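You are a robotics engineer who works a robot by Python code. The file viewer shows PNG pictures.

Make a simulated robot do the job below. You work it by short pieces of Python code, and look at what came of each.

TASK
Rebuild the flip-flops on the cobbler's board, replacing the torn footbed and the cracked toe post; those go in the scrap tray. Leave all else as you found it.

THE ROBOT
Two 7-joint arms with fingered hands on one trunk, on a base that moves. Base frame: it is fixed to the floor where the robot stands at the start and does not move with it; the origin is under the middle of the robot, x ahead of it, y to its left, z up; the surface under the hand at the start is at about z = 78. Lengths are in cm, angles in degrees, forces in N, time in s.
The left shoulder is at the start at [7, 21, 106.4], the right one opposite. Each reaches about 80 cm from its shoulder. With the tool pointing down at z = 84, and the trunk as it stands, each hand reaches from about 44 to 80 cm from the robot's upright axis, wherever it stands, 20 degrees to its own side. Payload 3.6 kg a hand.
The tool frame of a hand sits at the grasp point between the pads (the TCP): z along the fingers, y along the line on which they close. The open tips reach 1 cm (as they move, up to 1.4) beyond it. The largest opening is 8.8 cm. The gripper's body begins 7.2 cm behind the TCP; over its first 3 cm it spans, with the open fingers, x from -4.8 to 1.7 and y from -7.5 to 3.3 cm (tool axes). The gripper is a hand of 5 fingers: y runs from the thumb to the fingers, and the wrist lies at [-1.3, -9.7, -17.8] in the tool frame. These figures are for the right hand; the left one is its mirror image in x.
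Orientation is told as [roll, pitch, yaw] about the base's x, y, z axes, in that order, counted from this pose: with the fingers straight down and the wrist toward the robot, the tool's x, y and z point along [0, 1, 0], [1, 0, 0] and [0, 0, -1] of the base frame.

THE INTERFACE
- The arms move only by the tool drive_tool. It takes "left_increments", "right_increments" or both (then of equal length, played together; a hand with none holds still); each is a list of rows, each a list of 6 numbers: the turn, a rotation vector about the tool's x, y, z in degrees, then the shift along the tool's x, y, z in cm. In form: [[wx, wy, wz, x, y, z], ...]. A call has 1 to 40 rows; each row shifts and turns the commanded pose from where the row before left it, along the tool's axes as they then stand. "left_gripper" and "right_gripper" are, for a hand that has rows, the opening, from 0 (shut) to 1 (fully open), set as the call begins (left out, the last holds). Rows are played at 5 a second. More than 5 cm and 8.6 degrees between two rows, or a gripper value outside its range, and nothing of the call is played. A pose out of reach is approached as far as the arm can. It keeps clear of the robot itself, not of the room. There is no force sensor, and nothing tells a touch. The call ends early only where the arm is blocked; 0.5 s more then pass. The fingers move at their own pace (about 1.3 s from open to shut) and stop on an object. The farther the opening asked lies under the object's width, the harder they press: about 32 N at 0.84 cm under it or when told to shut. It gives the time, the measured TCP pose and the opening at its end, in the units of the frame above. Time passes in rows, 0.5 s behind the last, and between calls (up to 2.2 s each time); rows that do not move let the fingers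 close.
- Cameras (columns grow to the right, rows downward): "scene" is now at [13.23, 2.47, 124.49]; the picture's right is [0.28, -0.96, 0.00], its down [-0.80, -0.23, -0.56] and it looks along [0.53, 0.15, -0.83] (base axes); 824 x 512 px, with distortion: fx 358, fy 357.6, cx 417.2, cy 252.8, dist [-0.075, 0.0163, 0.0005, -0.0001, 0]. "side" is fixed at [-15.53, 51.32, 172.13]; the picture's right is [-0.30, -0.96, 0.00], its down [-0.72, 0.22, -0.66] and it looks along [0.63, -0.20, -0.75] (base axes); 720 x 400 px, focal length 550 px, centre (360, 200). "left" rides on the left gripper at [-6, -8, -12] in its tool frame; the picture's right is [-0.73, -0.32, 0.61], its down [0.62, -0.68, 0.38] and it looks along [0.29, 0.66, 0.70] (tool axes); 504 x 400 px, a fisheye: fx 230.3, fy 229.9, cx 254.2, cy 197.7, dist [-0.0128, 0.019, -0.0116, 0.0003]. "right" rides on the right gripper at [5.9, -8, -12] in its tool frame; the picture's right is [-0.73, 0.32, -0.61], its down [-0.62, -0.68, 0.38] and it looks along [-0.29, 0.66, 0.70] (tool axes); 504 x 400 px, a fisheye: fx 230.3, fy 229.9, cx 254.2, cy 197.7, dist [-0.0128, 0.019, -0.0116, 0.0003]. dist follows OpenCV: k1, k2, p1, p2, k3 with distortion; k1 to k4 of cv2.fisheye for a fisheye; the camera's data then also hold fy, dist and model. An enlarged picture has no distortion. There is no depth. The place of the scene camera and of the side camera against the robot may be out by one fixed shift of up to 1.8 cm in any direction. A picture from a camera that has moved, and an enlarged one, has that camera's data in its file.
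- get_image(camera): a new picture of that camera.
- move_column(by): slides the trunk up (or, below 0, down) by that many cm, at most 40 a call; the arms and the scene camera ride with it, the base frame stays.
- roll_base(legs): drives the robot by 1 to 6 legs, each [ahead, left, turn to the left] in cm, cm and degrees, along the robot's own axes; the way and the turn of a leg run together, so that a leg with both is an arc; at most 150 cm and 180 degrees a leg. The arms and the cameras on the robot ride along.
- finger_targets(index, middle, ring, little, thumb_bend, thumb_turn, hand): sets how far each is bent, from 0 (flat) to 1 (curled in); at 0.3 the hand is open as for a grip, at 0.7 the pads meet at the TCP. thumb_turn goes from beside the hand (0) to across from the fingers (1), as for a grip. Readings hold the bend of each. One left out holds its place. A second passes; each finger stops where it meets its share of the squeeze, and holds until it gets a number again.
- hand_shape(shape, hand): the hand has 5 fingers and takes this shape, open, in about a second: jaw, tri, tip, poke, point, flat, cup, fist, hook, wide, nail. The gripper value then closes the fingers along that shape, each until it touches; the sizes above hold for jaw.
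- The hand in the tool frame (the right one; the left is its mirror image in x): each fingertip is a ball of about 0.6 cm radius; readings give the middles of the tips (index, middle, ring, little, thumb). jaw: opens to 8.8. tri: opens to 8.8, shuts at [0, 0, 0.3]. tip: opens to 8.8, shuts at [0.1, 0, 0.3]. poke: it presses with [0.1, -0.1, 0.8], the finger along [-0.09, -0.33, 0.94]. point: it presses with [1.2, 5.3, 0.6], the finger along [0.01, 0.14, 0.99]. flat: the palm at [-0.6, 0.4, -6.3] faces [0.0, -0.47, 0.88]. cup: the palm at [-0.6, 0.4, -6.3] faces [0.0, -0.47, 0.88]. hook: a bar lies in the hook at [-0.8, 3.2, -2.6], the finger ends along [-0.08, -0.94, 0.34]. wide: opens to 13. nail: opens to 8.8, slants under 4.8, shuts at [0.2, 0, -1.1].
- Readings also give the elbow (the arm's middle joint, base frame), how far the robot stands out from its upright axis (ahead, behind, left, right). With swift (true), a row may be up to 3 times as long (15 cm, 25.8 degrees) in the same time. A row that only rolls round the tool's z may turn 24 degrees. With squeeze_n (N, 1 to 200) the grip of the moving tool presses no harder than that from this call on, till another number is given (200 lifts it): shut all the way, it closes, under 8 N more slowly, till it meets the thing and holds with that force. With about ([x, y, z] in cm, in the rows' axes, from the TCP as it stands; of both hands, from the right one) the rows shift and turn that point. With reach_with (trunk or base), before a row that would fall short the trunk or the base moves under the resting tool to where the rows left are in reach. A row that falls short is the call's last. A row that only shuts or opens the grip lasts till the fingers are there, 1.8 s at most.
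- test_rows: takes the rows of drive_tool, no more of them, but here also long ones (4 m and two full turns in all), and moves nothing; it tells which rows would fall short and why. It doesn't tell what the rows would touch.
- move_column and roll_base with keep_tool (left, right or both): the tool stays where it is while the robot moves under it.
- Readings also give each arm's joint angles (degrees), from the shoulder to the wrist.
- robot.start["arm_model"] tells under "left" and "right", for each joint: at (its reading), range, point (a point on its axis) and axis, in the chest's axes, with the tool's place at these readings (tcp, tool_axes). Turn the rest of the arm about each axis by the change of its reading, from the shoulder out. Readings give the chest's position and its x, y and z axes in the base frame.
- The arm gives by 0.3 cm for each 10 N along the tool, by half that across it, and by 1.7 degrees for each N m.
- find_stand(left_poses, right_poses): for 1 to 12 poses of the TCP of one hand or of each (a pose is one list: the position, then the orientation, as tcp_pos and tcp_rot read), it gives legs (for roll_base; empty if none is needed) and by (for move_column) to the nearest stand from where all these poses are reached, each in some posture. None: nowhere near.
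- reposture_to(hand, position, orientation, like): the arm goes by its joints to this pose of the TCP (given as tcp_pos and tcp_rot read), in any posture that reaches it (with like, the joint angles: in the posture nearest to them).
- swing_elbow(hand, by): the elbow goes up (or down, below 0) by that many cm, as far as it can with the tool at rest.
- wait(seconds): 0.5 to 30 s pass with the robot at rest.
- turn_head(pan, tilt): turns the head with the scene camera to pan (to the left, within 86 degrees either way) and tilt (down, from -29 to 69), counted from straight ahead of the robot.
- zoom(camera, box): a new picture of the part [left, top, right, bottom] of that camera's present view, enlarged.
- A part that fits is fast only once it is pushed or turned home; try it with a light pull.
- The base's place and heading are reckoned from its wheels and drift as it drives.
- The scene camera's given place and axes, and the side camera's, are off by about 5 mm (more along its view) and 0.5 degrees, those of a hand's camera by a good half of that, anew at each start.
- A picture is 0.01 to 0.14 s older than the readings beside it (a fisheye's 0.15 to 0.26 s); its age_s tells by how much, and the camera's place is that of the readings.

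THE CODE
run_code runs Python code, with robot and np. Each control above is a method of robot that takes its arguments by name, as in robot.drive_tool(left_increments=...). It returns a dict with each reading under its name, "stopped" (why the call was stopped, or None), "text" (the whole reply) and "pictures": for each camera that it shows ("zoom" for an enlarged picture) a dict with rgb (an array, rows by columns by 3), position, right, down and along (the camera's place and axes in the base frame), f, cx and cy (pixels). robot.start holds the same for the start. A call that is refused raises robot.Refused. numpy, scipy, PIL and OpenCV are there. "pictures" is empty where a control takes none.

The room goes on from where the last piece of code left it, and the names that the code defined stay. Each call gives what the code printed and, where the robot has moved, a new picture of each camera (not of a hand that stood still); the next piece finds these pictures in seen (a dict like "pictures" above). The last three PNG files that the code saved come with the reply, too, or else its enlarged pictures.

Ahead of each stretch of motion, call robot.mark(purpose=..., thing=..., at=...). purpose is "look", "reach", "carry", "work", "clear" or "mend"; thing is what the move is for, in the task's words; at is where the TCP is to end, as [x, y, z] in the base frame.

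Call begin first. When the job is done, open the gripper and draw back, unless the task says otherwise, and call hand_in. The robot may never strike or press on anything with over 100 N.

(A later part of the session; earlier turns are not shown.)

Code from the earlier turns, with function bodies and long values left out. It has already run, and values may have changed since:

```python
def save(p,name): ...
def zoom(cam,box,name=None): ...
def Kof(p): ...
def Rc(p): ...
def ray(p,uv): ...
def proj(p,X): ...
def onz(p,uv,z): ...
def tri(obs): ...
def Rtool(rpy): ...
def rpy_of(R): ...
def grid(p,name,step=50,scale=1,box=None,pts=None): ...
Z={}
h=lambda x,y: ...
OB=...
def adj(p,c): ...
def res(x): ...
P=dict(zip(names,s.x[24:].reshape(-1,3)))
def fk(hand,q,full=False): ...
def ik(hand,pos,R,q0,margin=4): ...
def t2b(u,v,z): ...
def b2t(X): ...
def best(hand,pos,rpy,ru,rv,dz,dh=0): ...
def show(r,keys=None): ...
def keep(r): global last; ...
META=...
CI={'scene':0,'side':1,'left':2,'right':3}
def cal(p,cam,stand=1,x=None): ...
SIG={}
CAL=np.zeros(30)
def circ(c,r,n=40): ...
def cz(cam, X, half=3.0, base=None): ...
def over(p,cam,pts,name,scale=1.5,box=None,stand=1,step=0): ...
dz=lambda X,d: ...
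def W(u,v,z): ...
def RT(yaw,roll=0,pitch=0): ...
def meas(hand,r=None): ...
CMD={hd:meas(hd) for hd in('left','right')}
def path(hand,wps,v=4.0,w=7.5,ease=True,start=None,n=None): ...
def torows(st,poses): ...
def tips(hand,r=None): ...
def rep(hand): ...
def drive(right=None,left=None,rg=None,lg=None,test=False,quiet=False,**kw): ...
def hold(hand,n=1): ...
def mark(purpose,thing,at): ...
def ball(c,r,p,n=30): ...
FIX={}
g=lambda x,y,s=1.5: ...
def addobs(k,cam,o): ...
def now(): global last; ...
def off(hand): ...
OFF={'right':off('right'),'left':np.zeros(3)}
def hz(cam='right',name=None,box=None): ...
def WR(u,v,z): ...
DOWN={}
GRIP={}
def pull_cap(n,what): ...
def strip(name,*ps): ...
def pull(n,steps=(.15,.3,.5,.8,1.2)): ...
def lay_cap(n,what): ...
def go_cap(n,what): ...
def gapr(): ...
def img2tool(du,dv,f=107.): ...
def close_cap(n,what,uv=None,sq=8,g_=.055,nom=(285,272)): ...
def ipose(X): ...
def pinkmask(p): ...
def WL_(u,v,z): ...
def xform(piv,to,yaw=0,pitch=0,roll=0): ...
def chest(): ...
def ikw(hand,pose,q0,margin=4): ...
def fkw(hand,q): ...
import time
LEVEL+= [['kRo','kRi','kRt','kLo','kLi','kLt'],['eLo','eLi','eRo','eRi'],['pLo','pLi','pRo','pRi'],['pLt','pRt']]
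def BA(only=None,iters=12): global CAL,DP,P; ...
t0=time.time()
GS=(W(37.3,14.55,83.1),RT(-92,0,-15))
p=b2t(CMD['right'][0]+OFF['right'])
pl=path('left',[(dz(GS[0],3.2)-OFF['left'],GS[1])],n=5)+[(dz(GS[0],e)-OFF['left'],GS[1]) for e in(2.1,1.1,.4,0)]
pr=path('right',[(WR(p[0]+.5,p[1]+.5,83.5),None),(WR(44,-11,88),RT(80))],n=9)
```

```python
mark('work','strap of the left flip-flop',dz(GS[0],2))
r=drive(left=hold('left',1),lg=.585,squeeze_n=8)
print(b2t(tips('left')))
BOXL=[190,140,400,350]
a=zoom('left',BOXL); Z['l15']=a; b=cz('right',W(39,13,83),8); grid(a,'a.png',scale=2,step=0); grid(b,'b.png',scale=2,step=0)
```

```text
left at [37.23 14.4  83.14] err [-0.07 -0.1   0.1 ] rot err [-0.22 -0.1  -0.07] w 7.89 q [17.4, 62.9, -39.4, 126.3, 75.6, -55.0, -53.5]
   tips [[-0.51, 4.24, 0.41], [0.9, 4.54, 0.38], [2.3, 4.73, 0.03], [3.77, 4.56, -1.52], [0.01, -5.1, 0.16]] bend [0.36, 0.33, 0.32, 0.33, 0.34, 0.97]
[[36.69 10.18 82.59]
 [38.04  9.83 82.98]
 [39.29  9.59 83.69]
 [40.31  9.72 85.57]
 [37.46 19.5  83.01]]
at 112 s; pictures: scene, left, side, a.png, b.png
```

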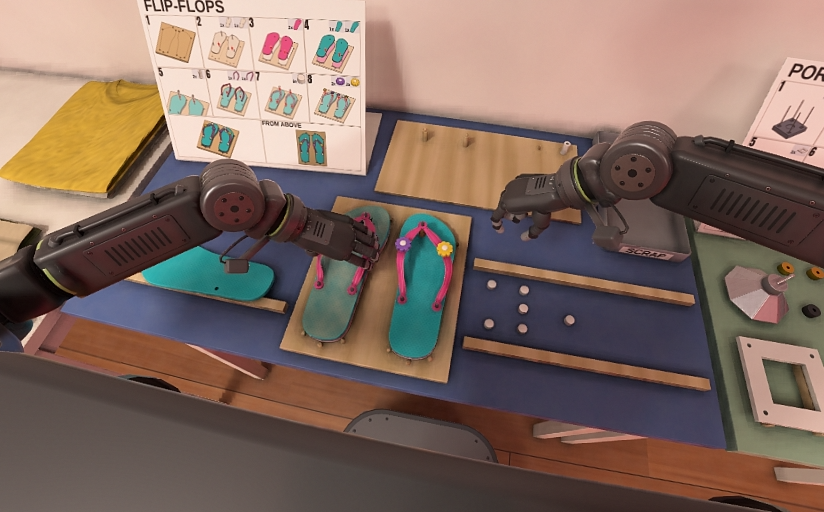

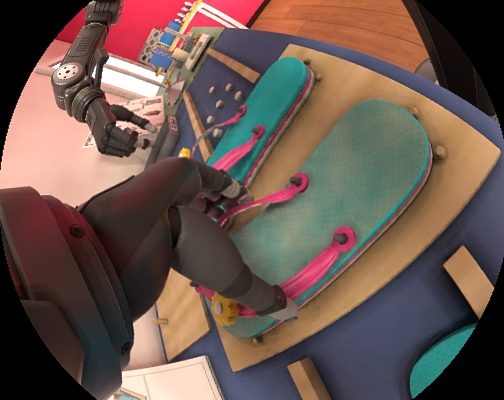

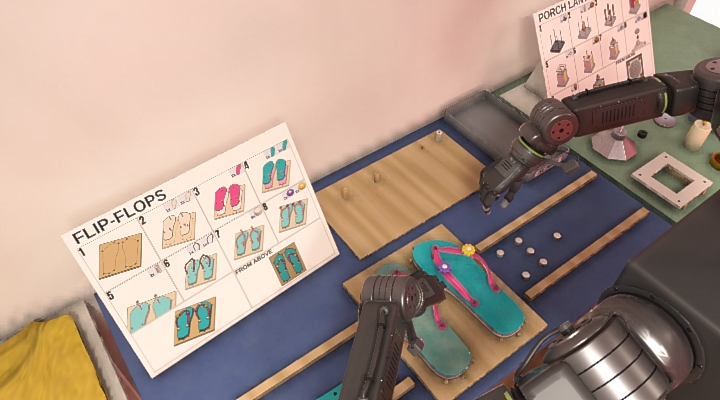

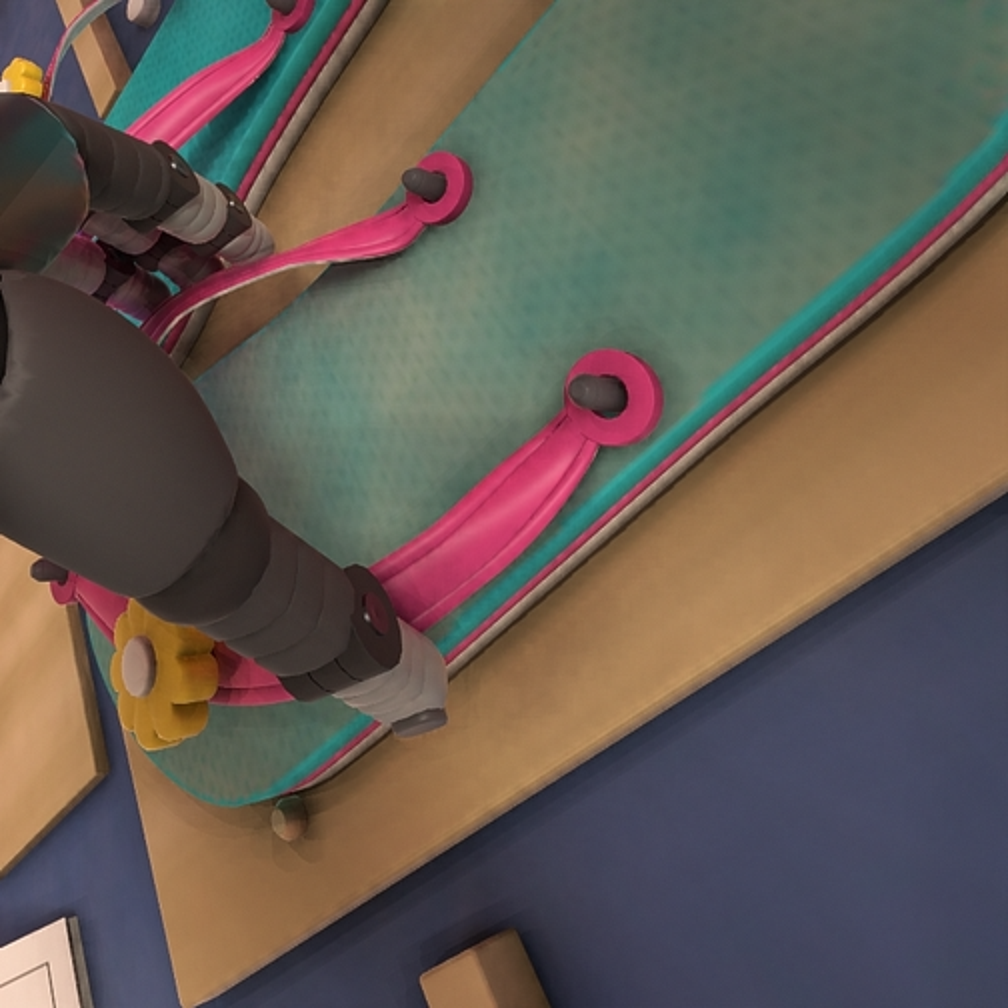

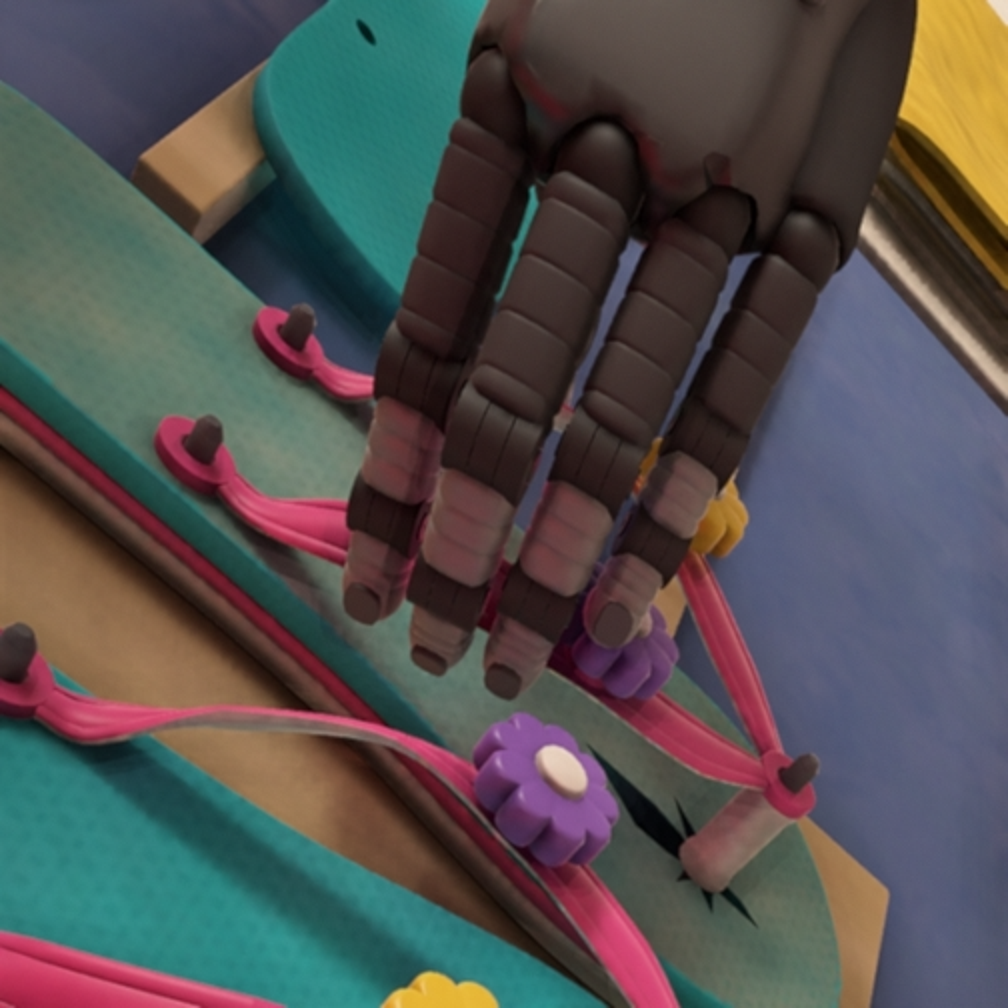

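```python
p,R=CMD['left']; GRIP['Lstrap']=(CMD['left'],dict(last))
r=drive(left=[(dz(p,e),R) for e in(.12,.3,.55,.85,1.2)])
print(b2t(tips('left')))
a=zoom('left',BOXL); Z['l16']=a; b=cz('right',W(39,13,83),8); Z['r16']=b; grid(a,'a.png',scale=2,step=0); grid(b,'b.png',scale=2,step=0)
```

```text
left at [37.27 14.27 84.18] err [-0.03 -0.23 -0.06] rot err [ 0.08 -0.01 -0.17] w 7.57 q [18.6, 63.2, -39.0, 127.4, 76.3, -56.5, -52.3]
   tips [[-0.65, 4.0, 0.36], [0.91, 4.4, 0.32], [2.31, 4.63, 0.06], [3.58, 4.08, -1.31], [-0.12, -4.28, 0.27]] bend [0.39, 0.35, 0.34, 0.39, 0.35, 0.98]
[[36.59 10.3  83.62]
 [38.07  9.84 84.06]
 [39.34  9.56 84.67]
 [40.23 10.06 86.33]
 [37.38 18.55 83.93]]
at 114 s; pictures: scene, left, side, a.png, b.png
```

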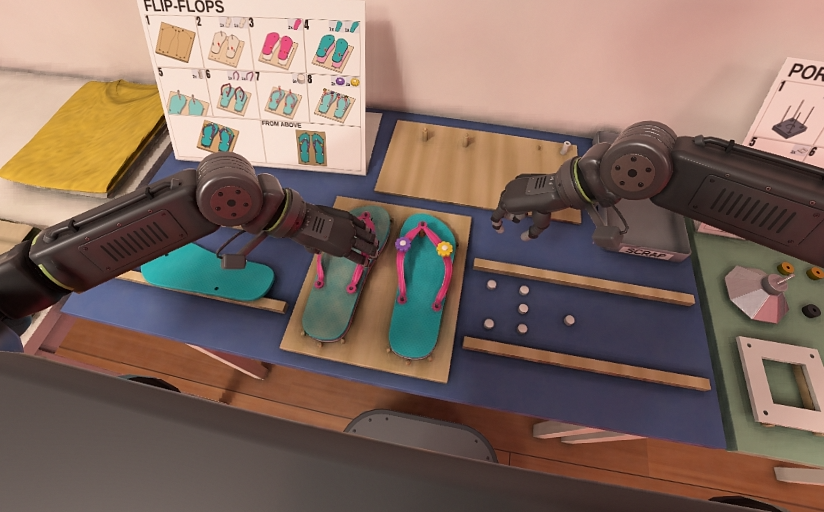

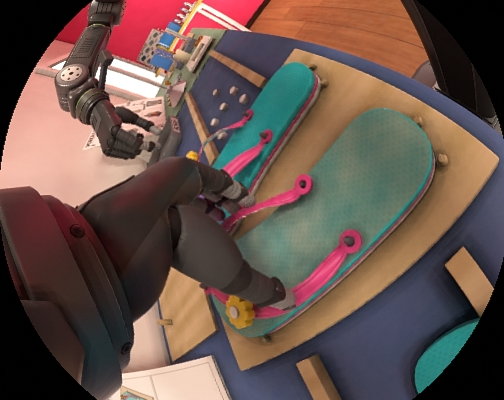

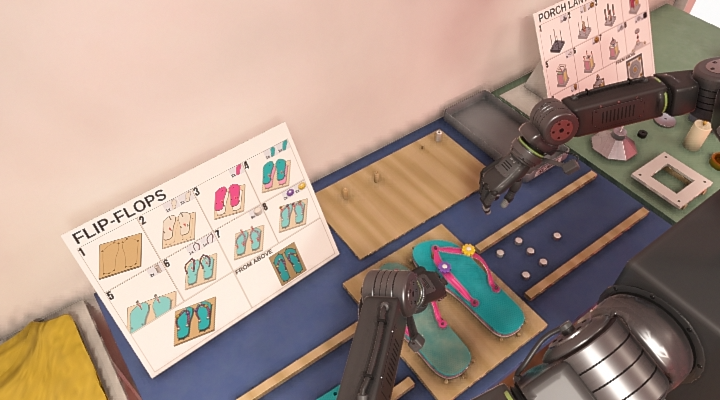

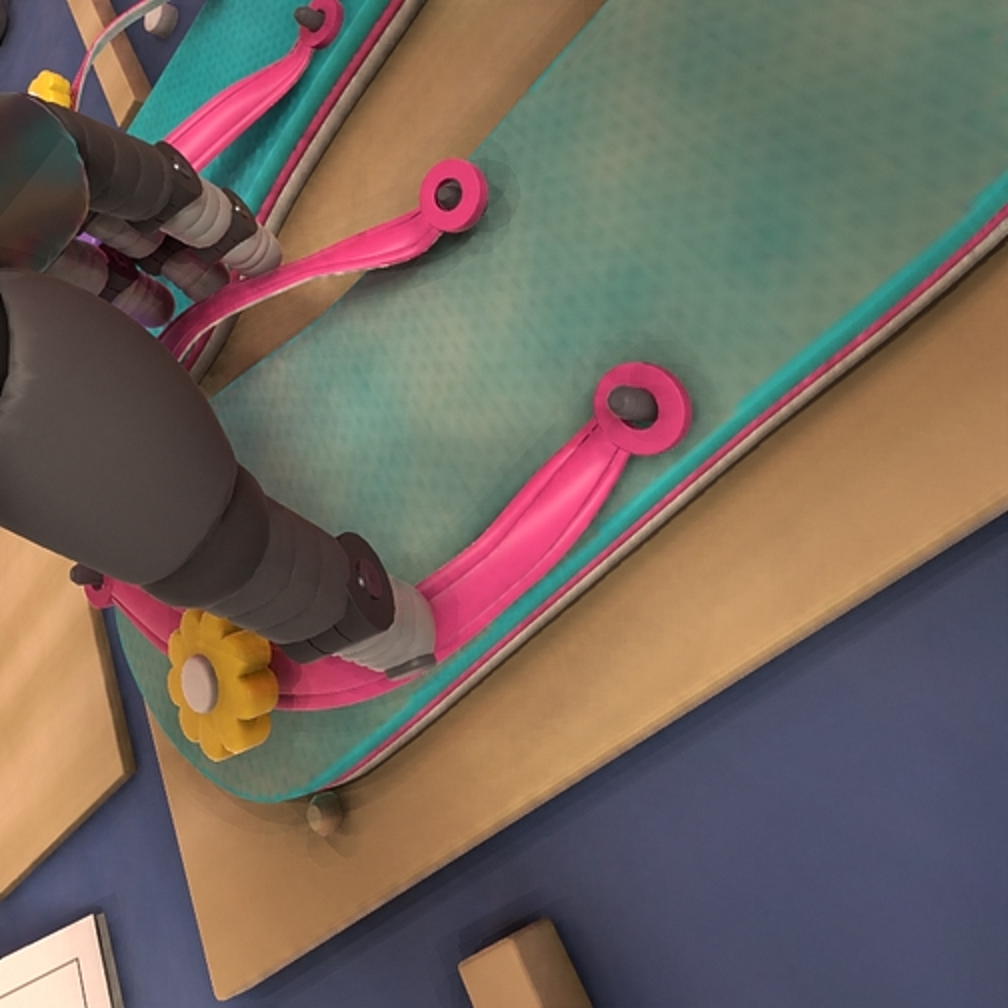

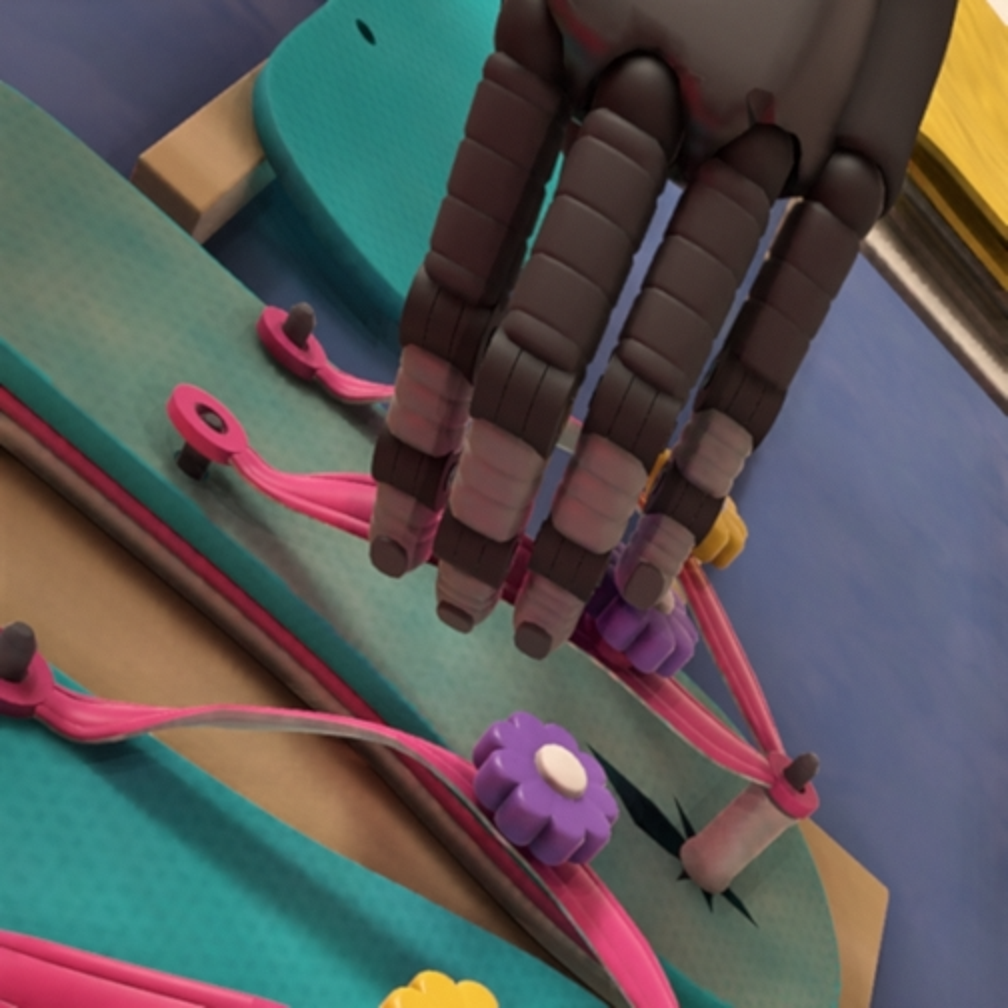

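```python
mark('mend','strap of the left flip-flop',GS[0])
r=drive(left=[(dz(p,e),R) for e in(.9,.6,.35)],quiet=True)
GS=(W(37.3,14.62,83.0),RT(-92,-1,-15)); OFF['left']=t2b(0,.0,.05)
g0=(GS[0]-OFF['left'],GS[1])
r=drive(left=[(dz(g0[0],.3),R),(dz(g0[0],.15),g0[1]),g0],lg=.735); print(b2t(tips('left')))
a=zoom('left',BOXL)
r=drive(left=hold('left',8),lg=.585,squeeze_n=8); print(b2t(tips('left')))
b=zoom('left',BOXL); strip('a.png',a,b); c_=cz('right',W(39,13,83),8); grid(c_,'b.png',scale=2,step=0)
```

```text
left at [37.35 14.69 82.94] err [ 0.05  0.07 -0.01] rot err [ 0.19  0.32 -0.17] w 9.48 q [17.0, 63.1, -39.2, 125.6, 77.1, -54.3, -54.8]
   tips [[-0.53, 5.36, -0.05], [0.88, 5.27, 0.14], [2.28, 5.38, -0.21], [3.61, 5.33, -1.89], [0.09, -5.37, -0.07]] bend [0.29, 0.28, 0.28, 0.23, 0.38, 0.97]
[[36.62  9.35 82.88]
 [38.04  9.39 83.06]
 [39.3   9.24 83.75]
 [40.16  9.27 85.71]
 [37.61 20.05 83.  ]]
left at [37.33 14.54 83.2 ] err [ 0.03 -0.08  0.25] rot err [ 0.08  0.02 -0.07] w 8.17 q [17.1, 63.1, -39.2, 125.8, 77.0, -54.3, -54.8]
   tips [[-0.49, 4.33, 0.44], [0.89, 4.6, 0.25], [2.38, 4.9, 0.01], [3.61, 4.71, -1.5], [-0.07, -4.9, 0.2]] bend [0.36, 0.33, 0.32, 0.33, 0.22, 0.97]
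[[36.82 10.22 82.68]
 [38.09  9.91 83.22]
 [39.46  9.56 83.84]
 [40.26  9.74 85.62]
 [37.48 19.43 82.95]]
at 119 s; pictures: scene, left, side, a.png, b.png
```

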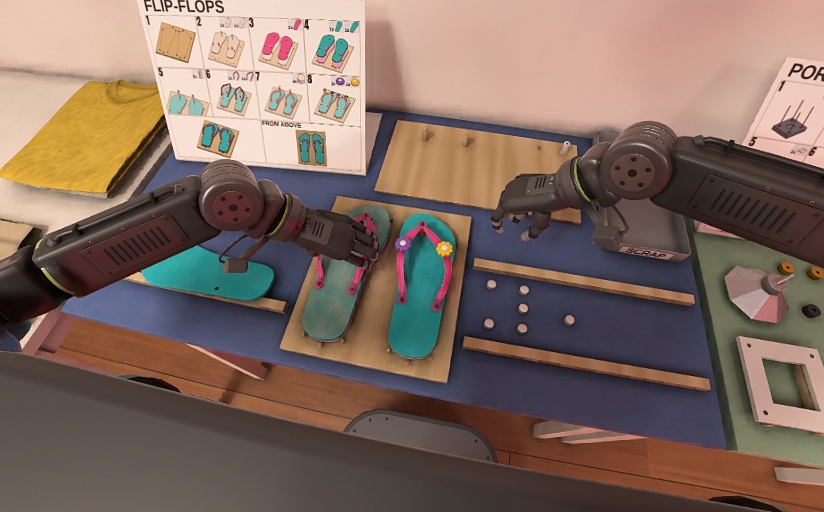

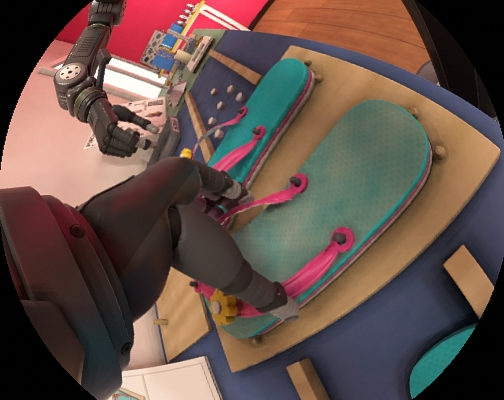

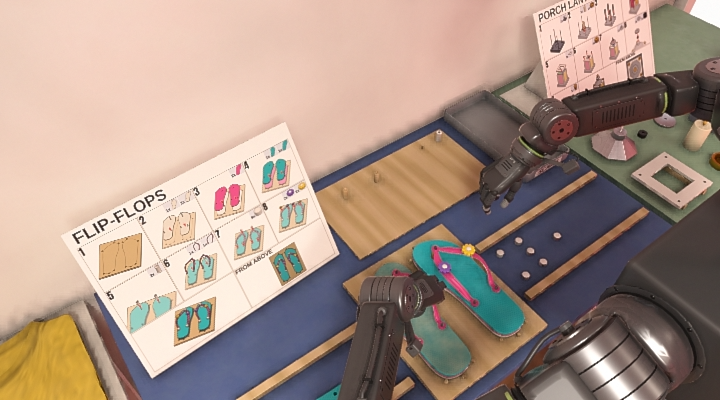

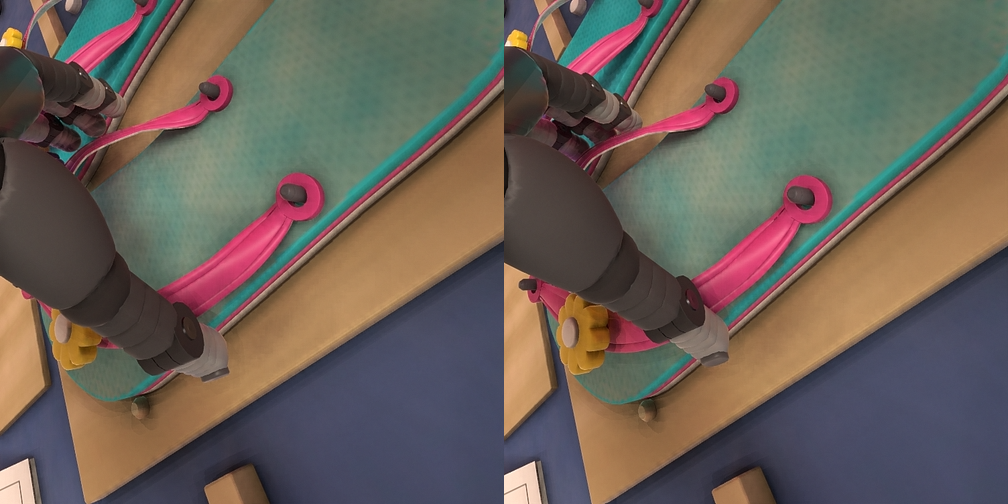

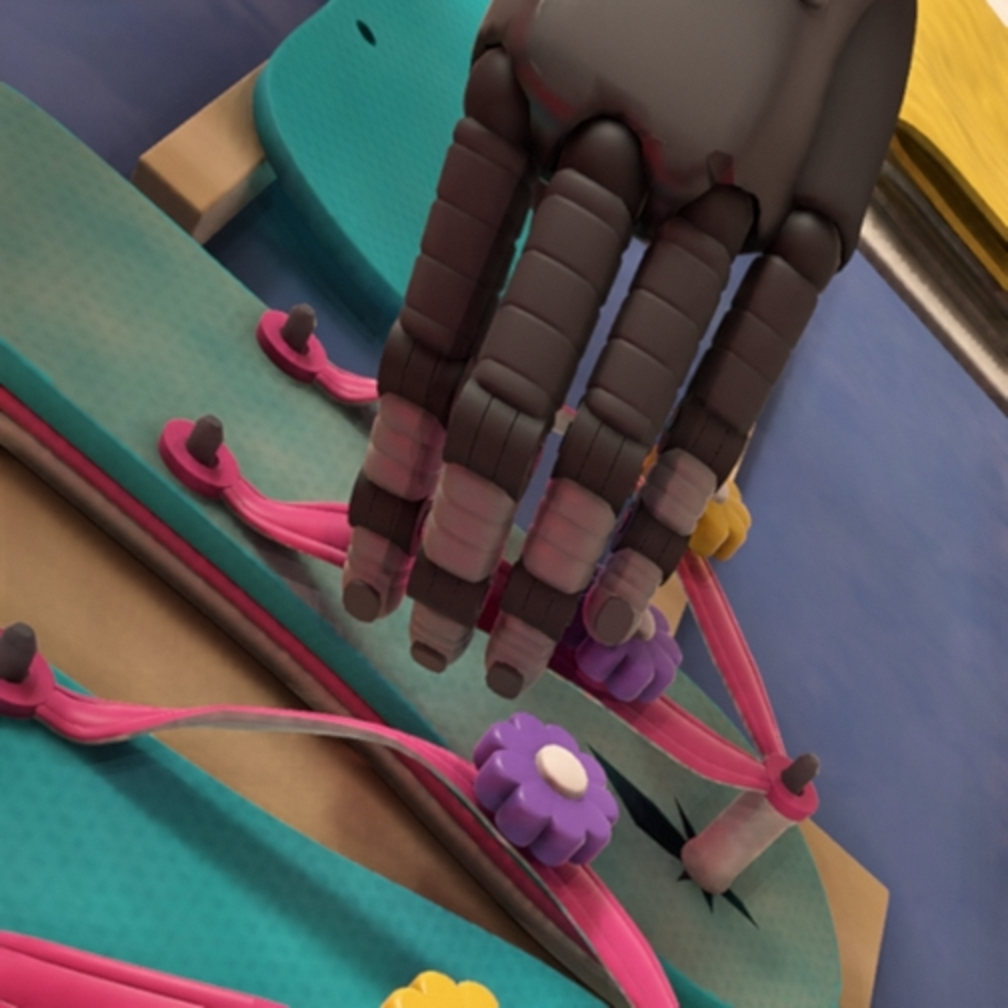

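```python
r=keep(robot.finger_targets(little=0.12,hand='left')); rep('left'); print(b2t(tips('left')))
Z['l17']=zoom('left',[245,265,325,345]); pc=cal(Z['l17'],'left')
edge=[W(u_,v_+.08,z_) for u_,v_,z_ in((35.5,18.6,81.9),(36.5,18.8,82.5),(37.5,18.85,82.95),(38.5,18.85,83.2),(39,18.7,83.3))]
over(Z['l17'],'left',[ball(tips('left')[4],.6,pc),edge],'a.png',scale=2)
c_=cz('right',W(39,13,83),8); grid(c_,'b.png',scale=2,step=0)
```

```text
left at [37.3  14.6  83.12] err [ 0.   -0.02  0.17] rot err [ 0.19  0.22 -0.07] w 7.79 q [17.1, 63.1, -39.2, 125.7, 77.0, -54.5, -54.7]
   tips [[-0.48, 4.37, 0.33], [0.9, 4.71, 0.26], [2.38, 4.9, 0.01], [4.16, 5.21, -1.9], [0.07, -4.94, 0.26]] bend [0.35, 0.33, 0.31, 0.22, 0.24, 0.97]
[[36.77 10.24 82.7 ]
 [38.08  9.86 83.12]
 [39.44  9.62 83.74]
 [40.66  9.28 86.05]
 [37.61 19.53 82.86]]
at 120 s; pictures: scene, left, side, a.png, b.png
```

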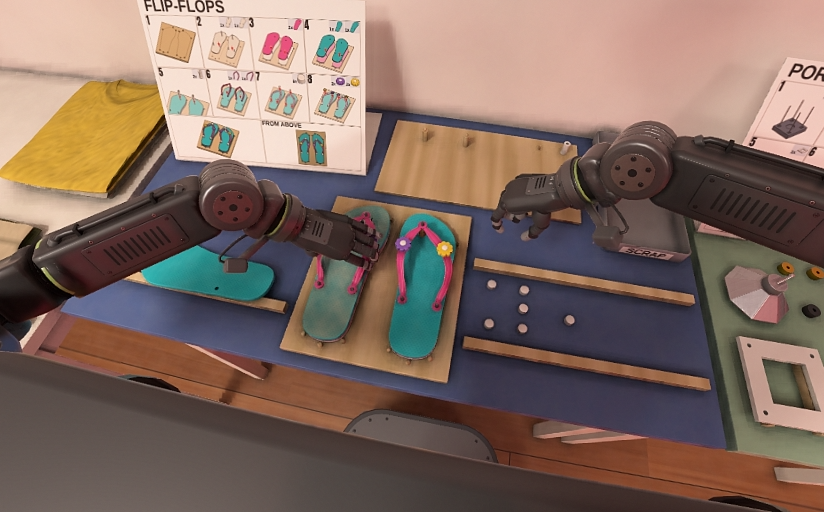

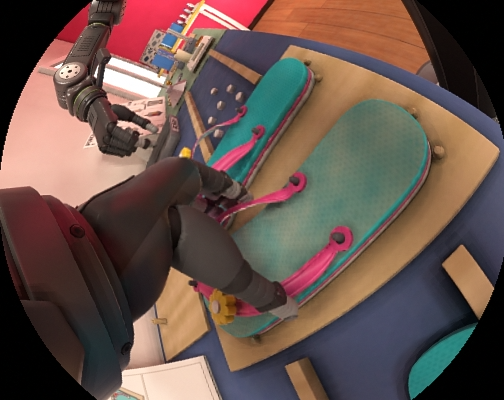

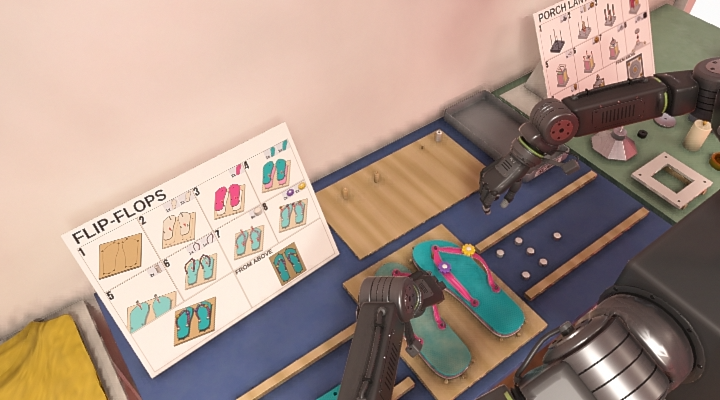

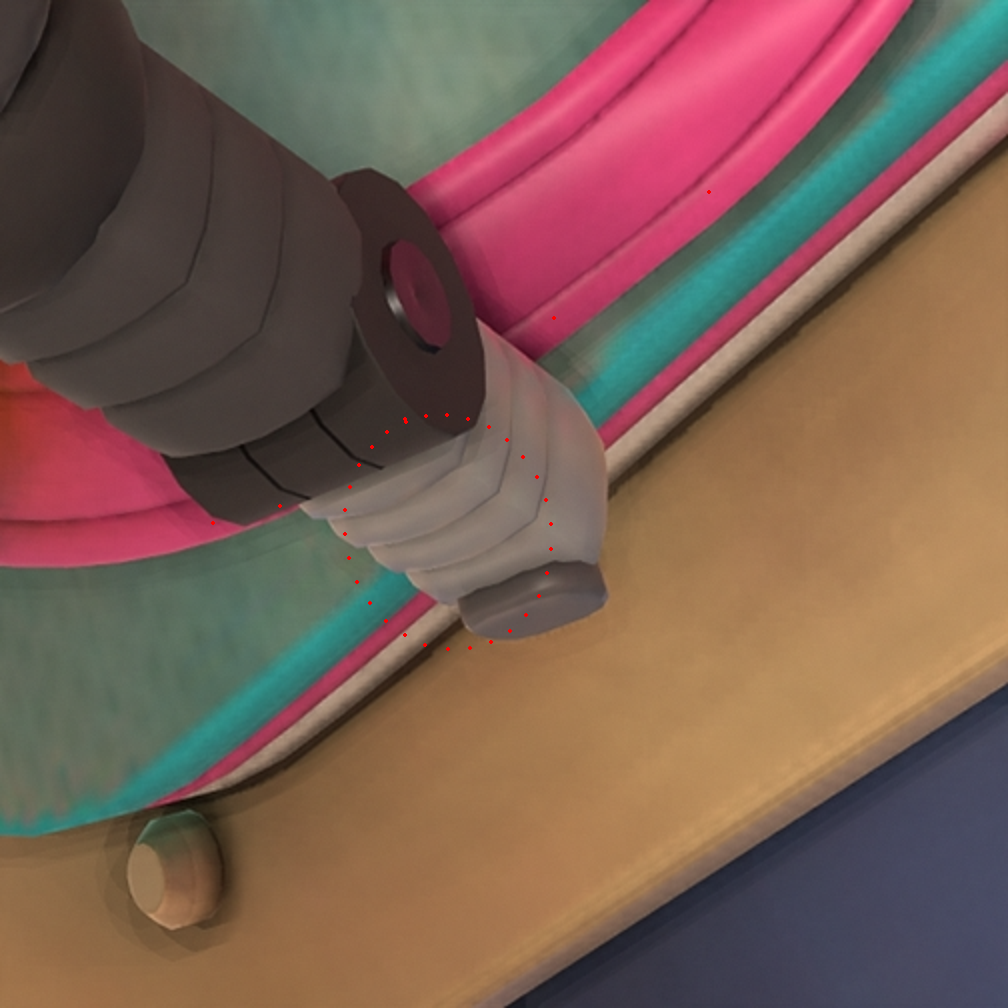

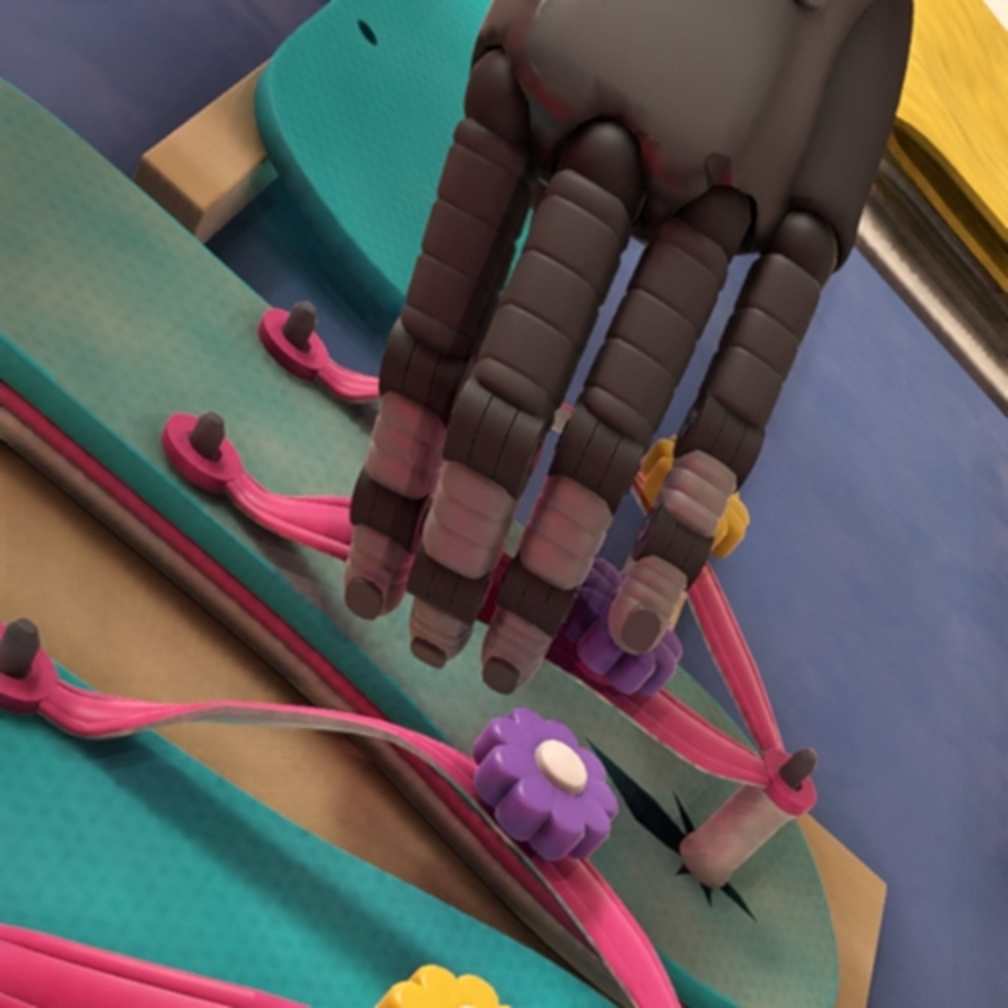

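```python
p,R=CMD['left']; GRIP['Lstrap']=(CMD['left'],dict(last)); Z['l18']=zoom('left',BOXL)
mark('work','strap of the left flip-flop',dz(GS[0],1))
r=drive(left=[(dz(p,e),R) for e in(.15,.3,.5,.7)])
print(b2t(tips('left')))
a=zoom('left',BOXL); Z['l19']=a; b=cz('right',W(39,13,83),8); Z['r19']=b; strip('a.png',Z['l18'],a); grid(b,'b.png',scale=2,step=0)
```

```text
left at [37.32 14.67 83.51] err [ 0.02  0.05 -0.14] rot err [ 0.09  0.32 -0.17] w 7.76 q [17.5, 63.4, -38.9, 126.2, 77.5, -54.9, -54.2]
   tips [[-0.48, 4.37, 0.33], [0.9, 4.71, 0.26], [2.38, 4.9, 0.01], [4.0, 5.37, -2.04], [0.02, -4.72, 0.28]] bend [0.35, 0.33, 0.31, 0.19, 0.32, 0.97]
[[36.78 10.31 83.1 ]
 [38.08  9.93 83.52]
 [39.44  9.69 84.14]
 [40.47  9.2  86.54]
 [37.58 19.38 83.21]]
at 121 s; pictures: scene, left, side, a.png, b.png
```

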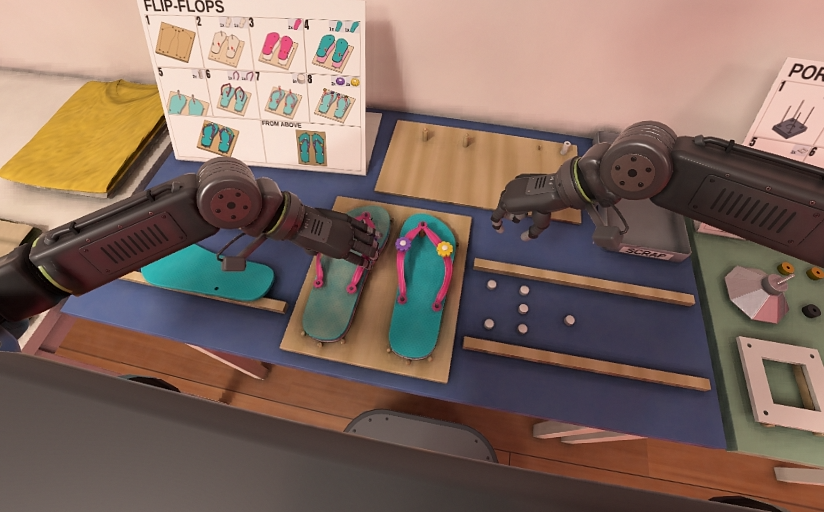

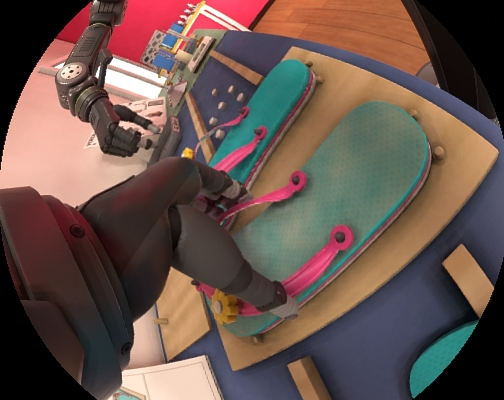

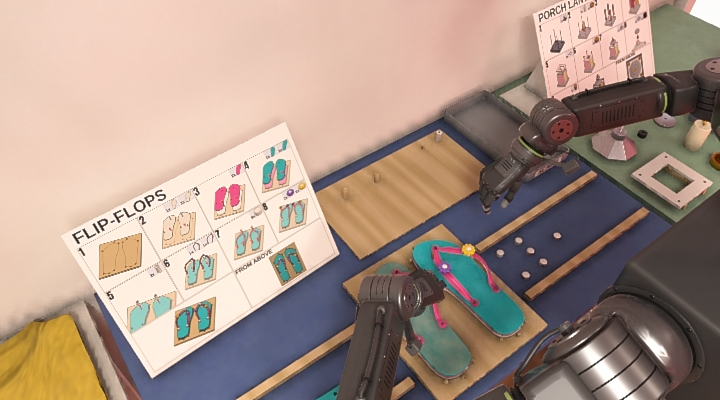

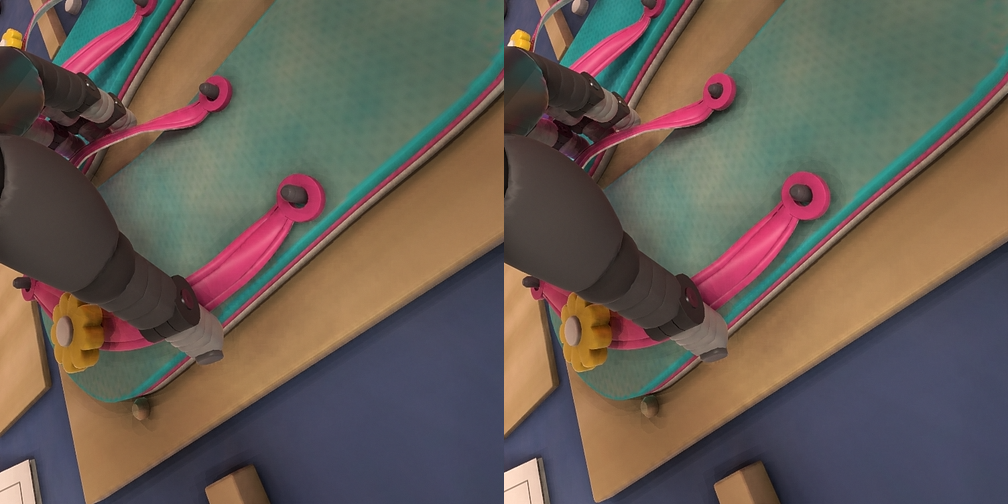

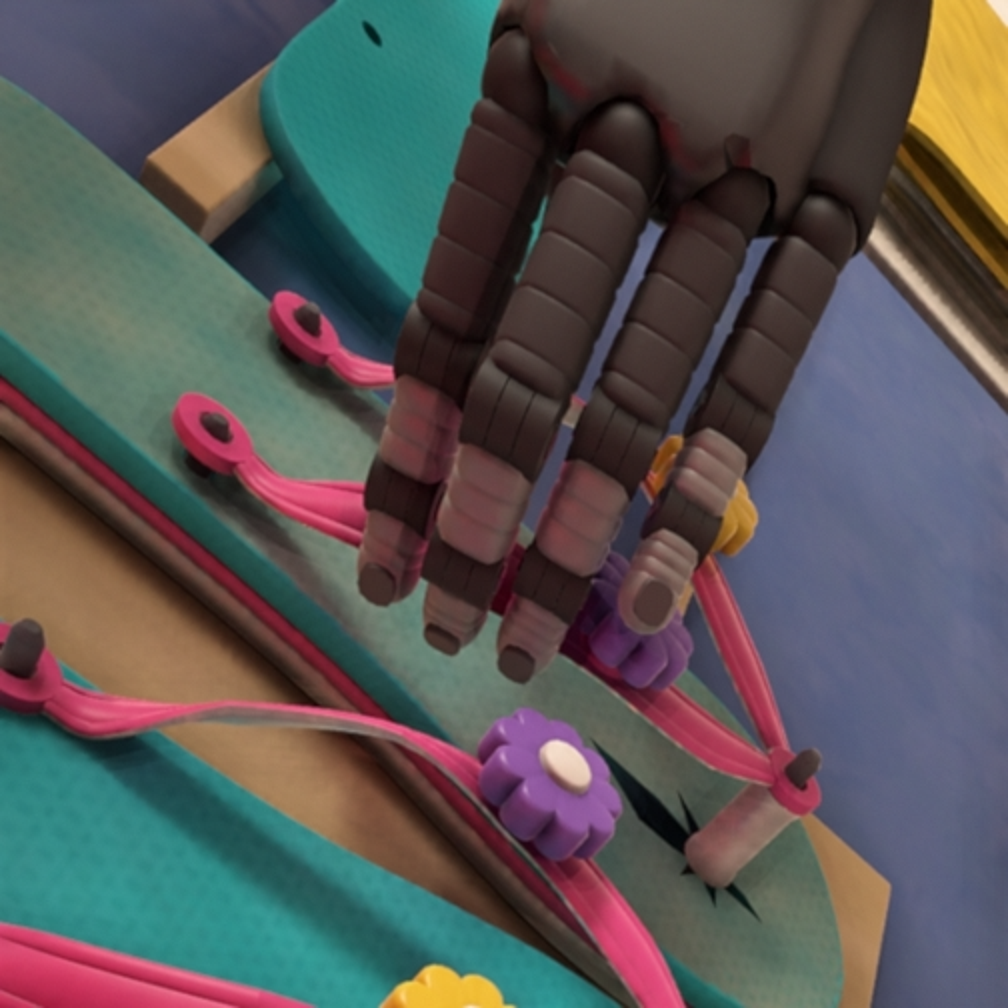

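```python
r=drive(left=[(dz(p,e),RT(-92,-1,-15-a_)) for e,a_ in((.8,1.5),(.9,3),(1.05,4.5),(1.25,5.5),(1.45,6))])
print(b2t(tips('left')))
a=zoom('left',BOXL); Z['l19']=a; b=cz('right',W(39,13,83),8); Z['r19']=b; grid(a,'a.png',scale=2,step=0); grid(b,'b.png',scale=2,step=0)
```

```text
left at [37.24 14.49 84.47] err [-0.06 -0.13  0.07] rot err [-0.21  0.13 -0.13] w 6.7 q [14.5, 66.2, -37.6, 130.1, 72.8, -49.3, -53.6]
   tips [[-0.52, 4.18, 0.43], [0.87, 4.5, 0.3], [2.27, 4.66, 0.03], [4.0, 5.37, -2.04], [-0.03, -3.9, 0.32]] bend [0.37, 0.34, 0.33, 0.19, 0.35, 0.98]
[[36.76 10.32 83.92]
 [38.    9.96 84.54]
 [39.2   9.77 85.29]
 [40.06  9.05 87.85]
 [37.46 18.38 84.13]]
at 122 s; pictures: scene, left, side, a.png, b.png
```

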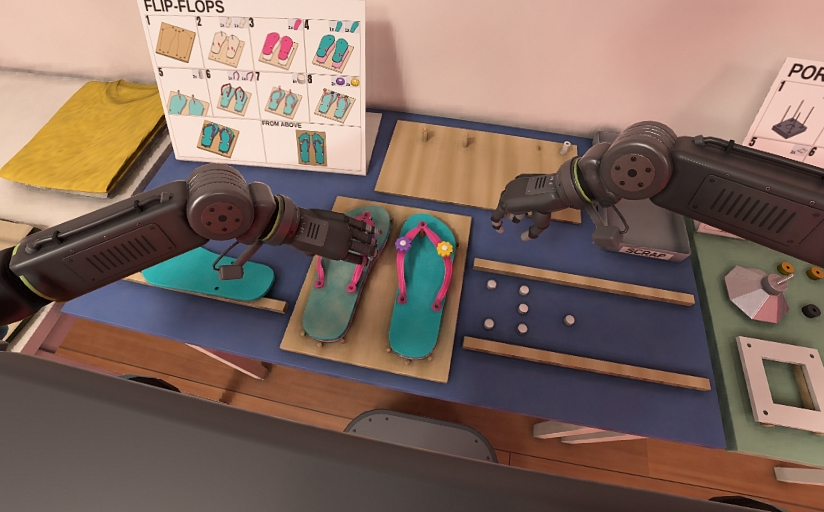

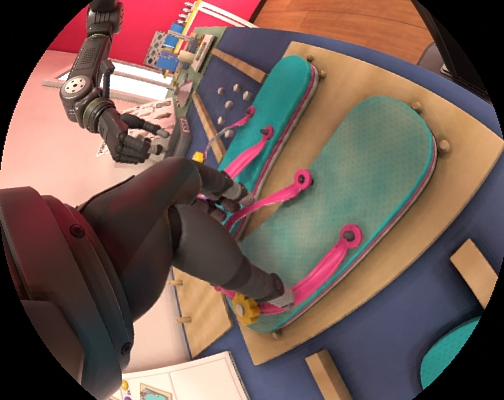

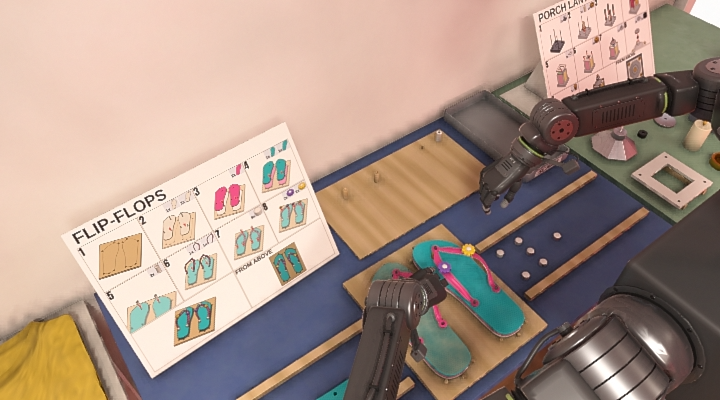

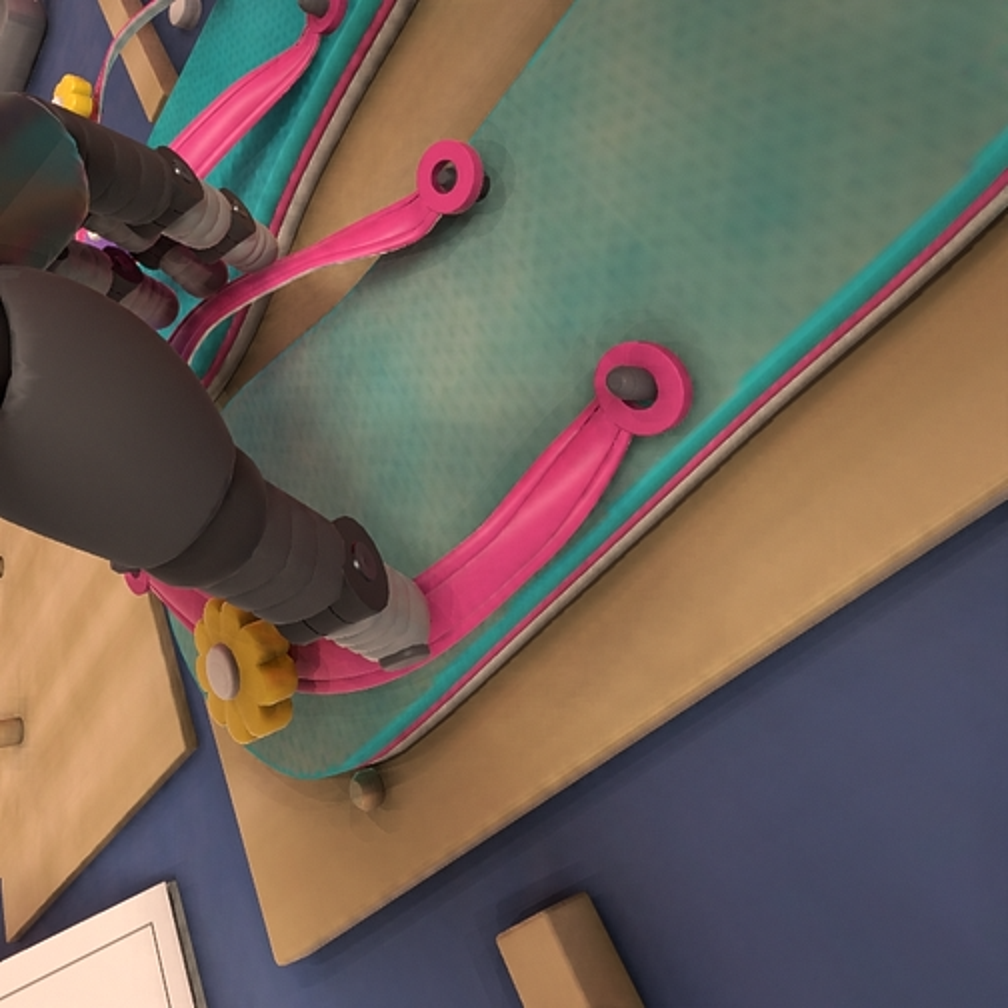

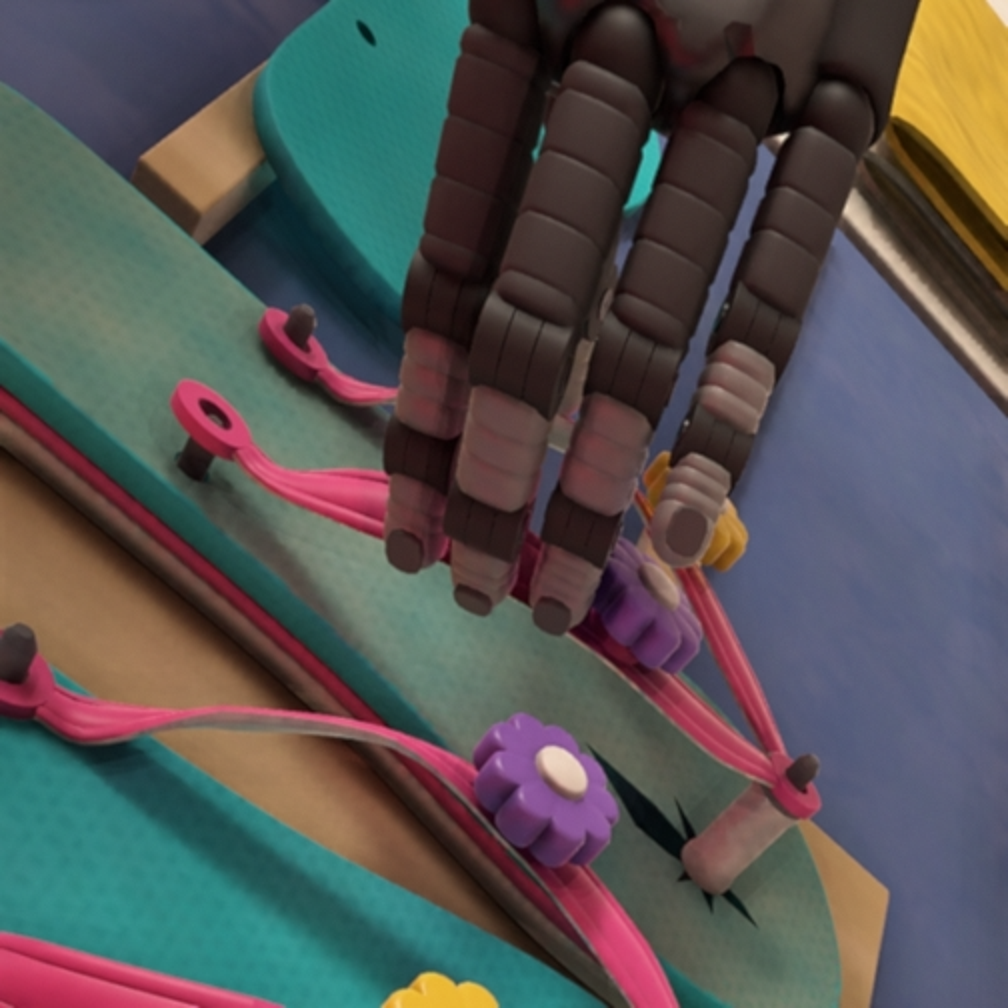

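```python
mark('mend','strap of the left flip-flop',GS[0])
r=drive(left=[(dz(p,e),RT(-92,-1,-15-a_)) for e,a_ in((1.1,4),(.75,2),(.45,.5))],quiet=True)
fy=b2t(P['Ly'])
mark('reach','strap of the left flip-flop',W(fy[0],fy[1],85))
r=drive(left=hold('left',2)+path('left',[(dz(p,3.5),RT(-95,0,-11)),(WL_(fy[0],fy[1],88.3),RT(-110))],v=3),lg=.78)
r=keep(robot.hand_shape(shape='tri',hand='left')); rep('left')
Z['l20']=zoom('left',[215,175,395,355]); grid(Z['l20'],'a.png',scale=2,step=0)
over(Z['r6B'],'right',[circ(dz(P[n],e),1.33) for n in('Ly','Lp','Rp') for e in(-.15,-.85)],'b.png',scale=3,box=[190,130,420,470])
```

```text
left at [41.07 17.35 88.22] err [ 0.11  0.13 -0.03] rot err [-0.15  0.16 -0.2 ] w 10.24 q [48.8, 57.1, -55.6, 105.0, 104.2, -81.0, -71.6]
   tips [[-0.51, 5.59, -0.06], [0.93, 5.75, 0.04], [2.23, 5.63, -0.29], [3.59, 5.38, -2.07], [-0.02, -5.72, -0.27]] bend [0.26, 0.26, 0.24, 0.22, 0.01, 1.0]
left at [41.07 17.35 88.2 ] err [ 0.11  0.13 -0.05] rot err [ 0.13  0.06 -0.2 ] w 8.19 q [48.7, 57.2, -55.5, 105.1, 104.0, -80.9, -71.5]
   tips [[-0.7, 4.93, 0.23], [0.75, 5.14, 0.27], [2.14, -0.59, -4.1], [3.15, -0.83, -4.56], [-0.02, -4.98, 0.09]] bend [0.3, 0.3, 0.92, 0.92, 0.35, 0.97]
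at 127 s; pictures: scene, left, side, a.png, b.png
```

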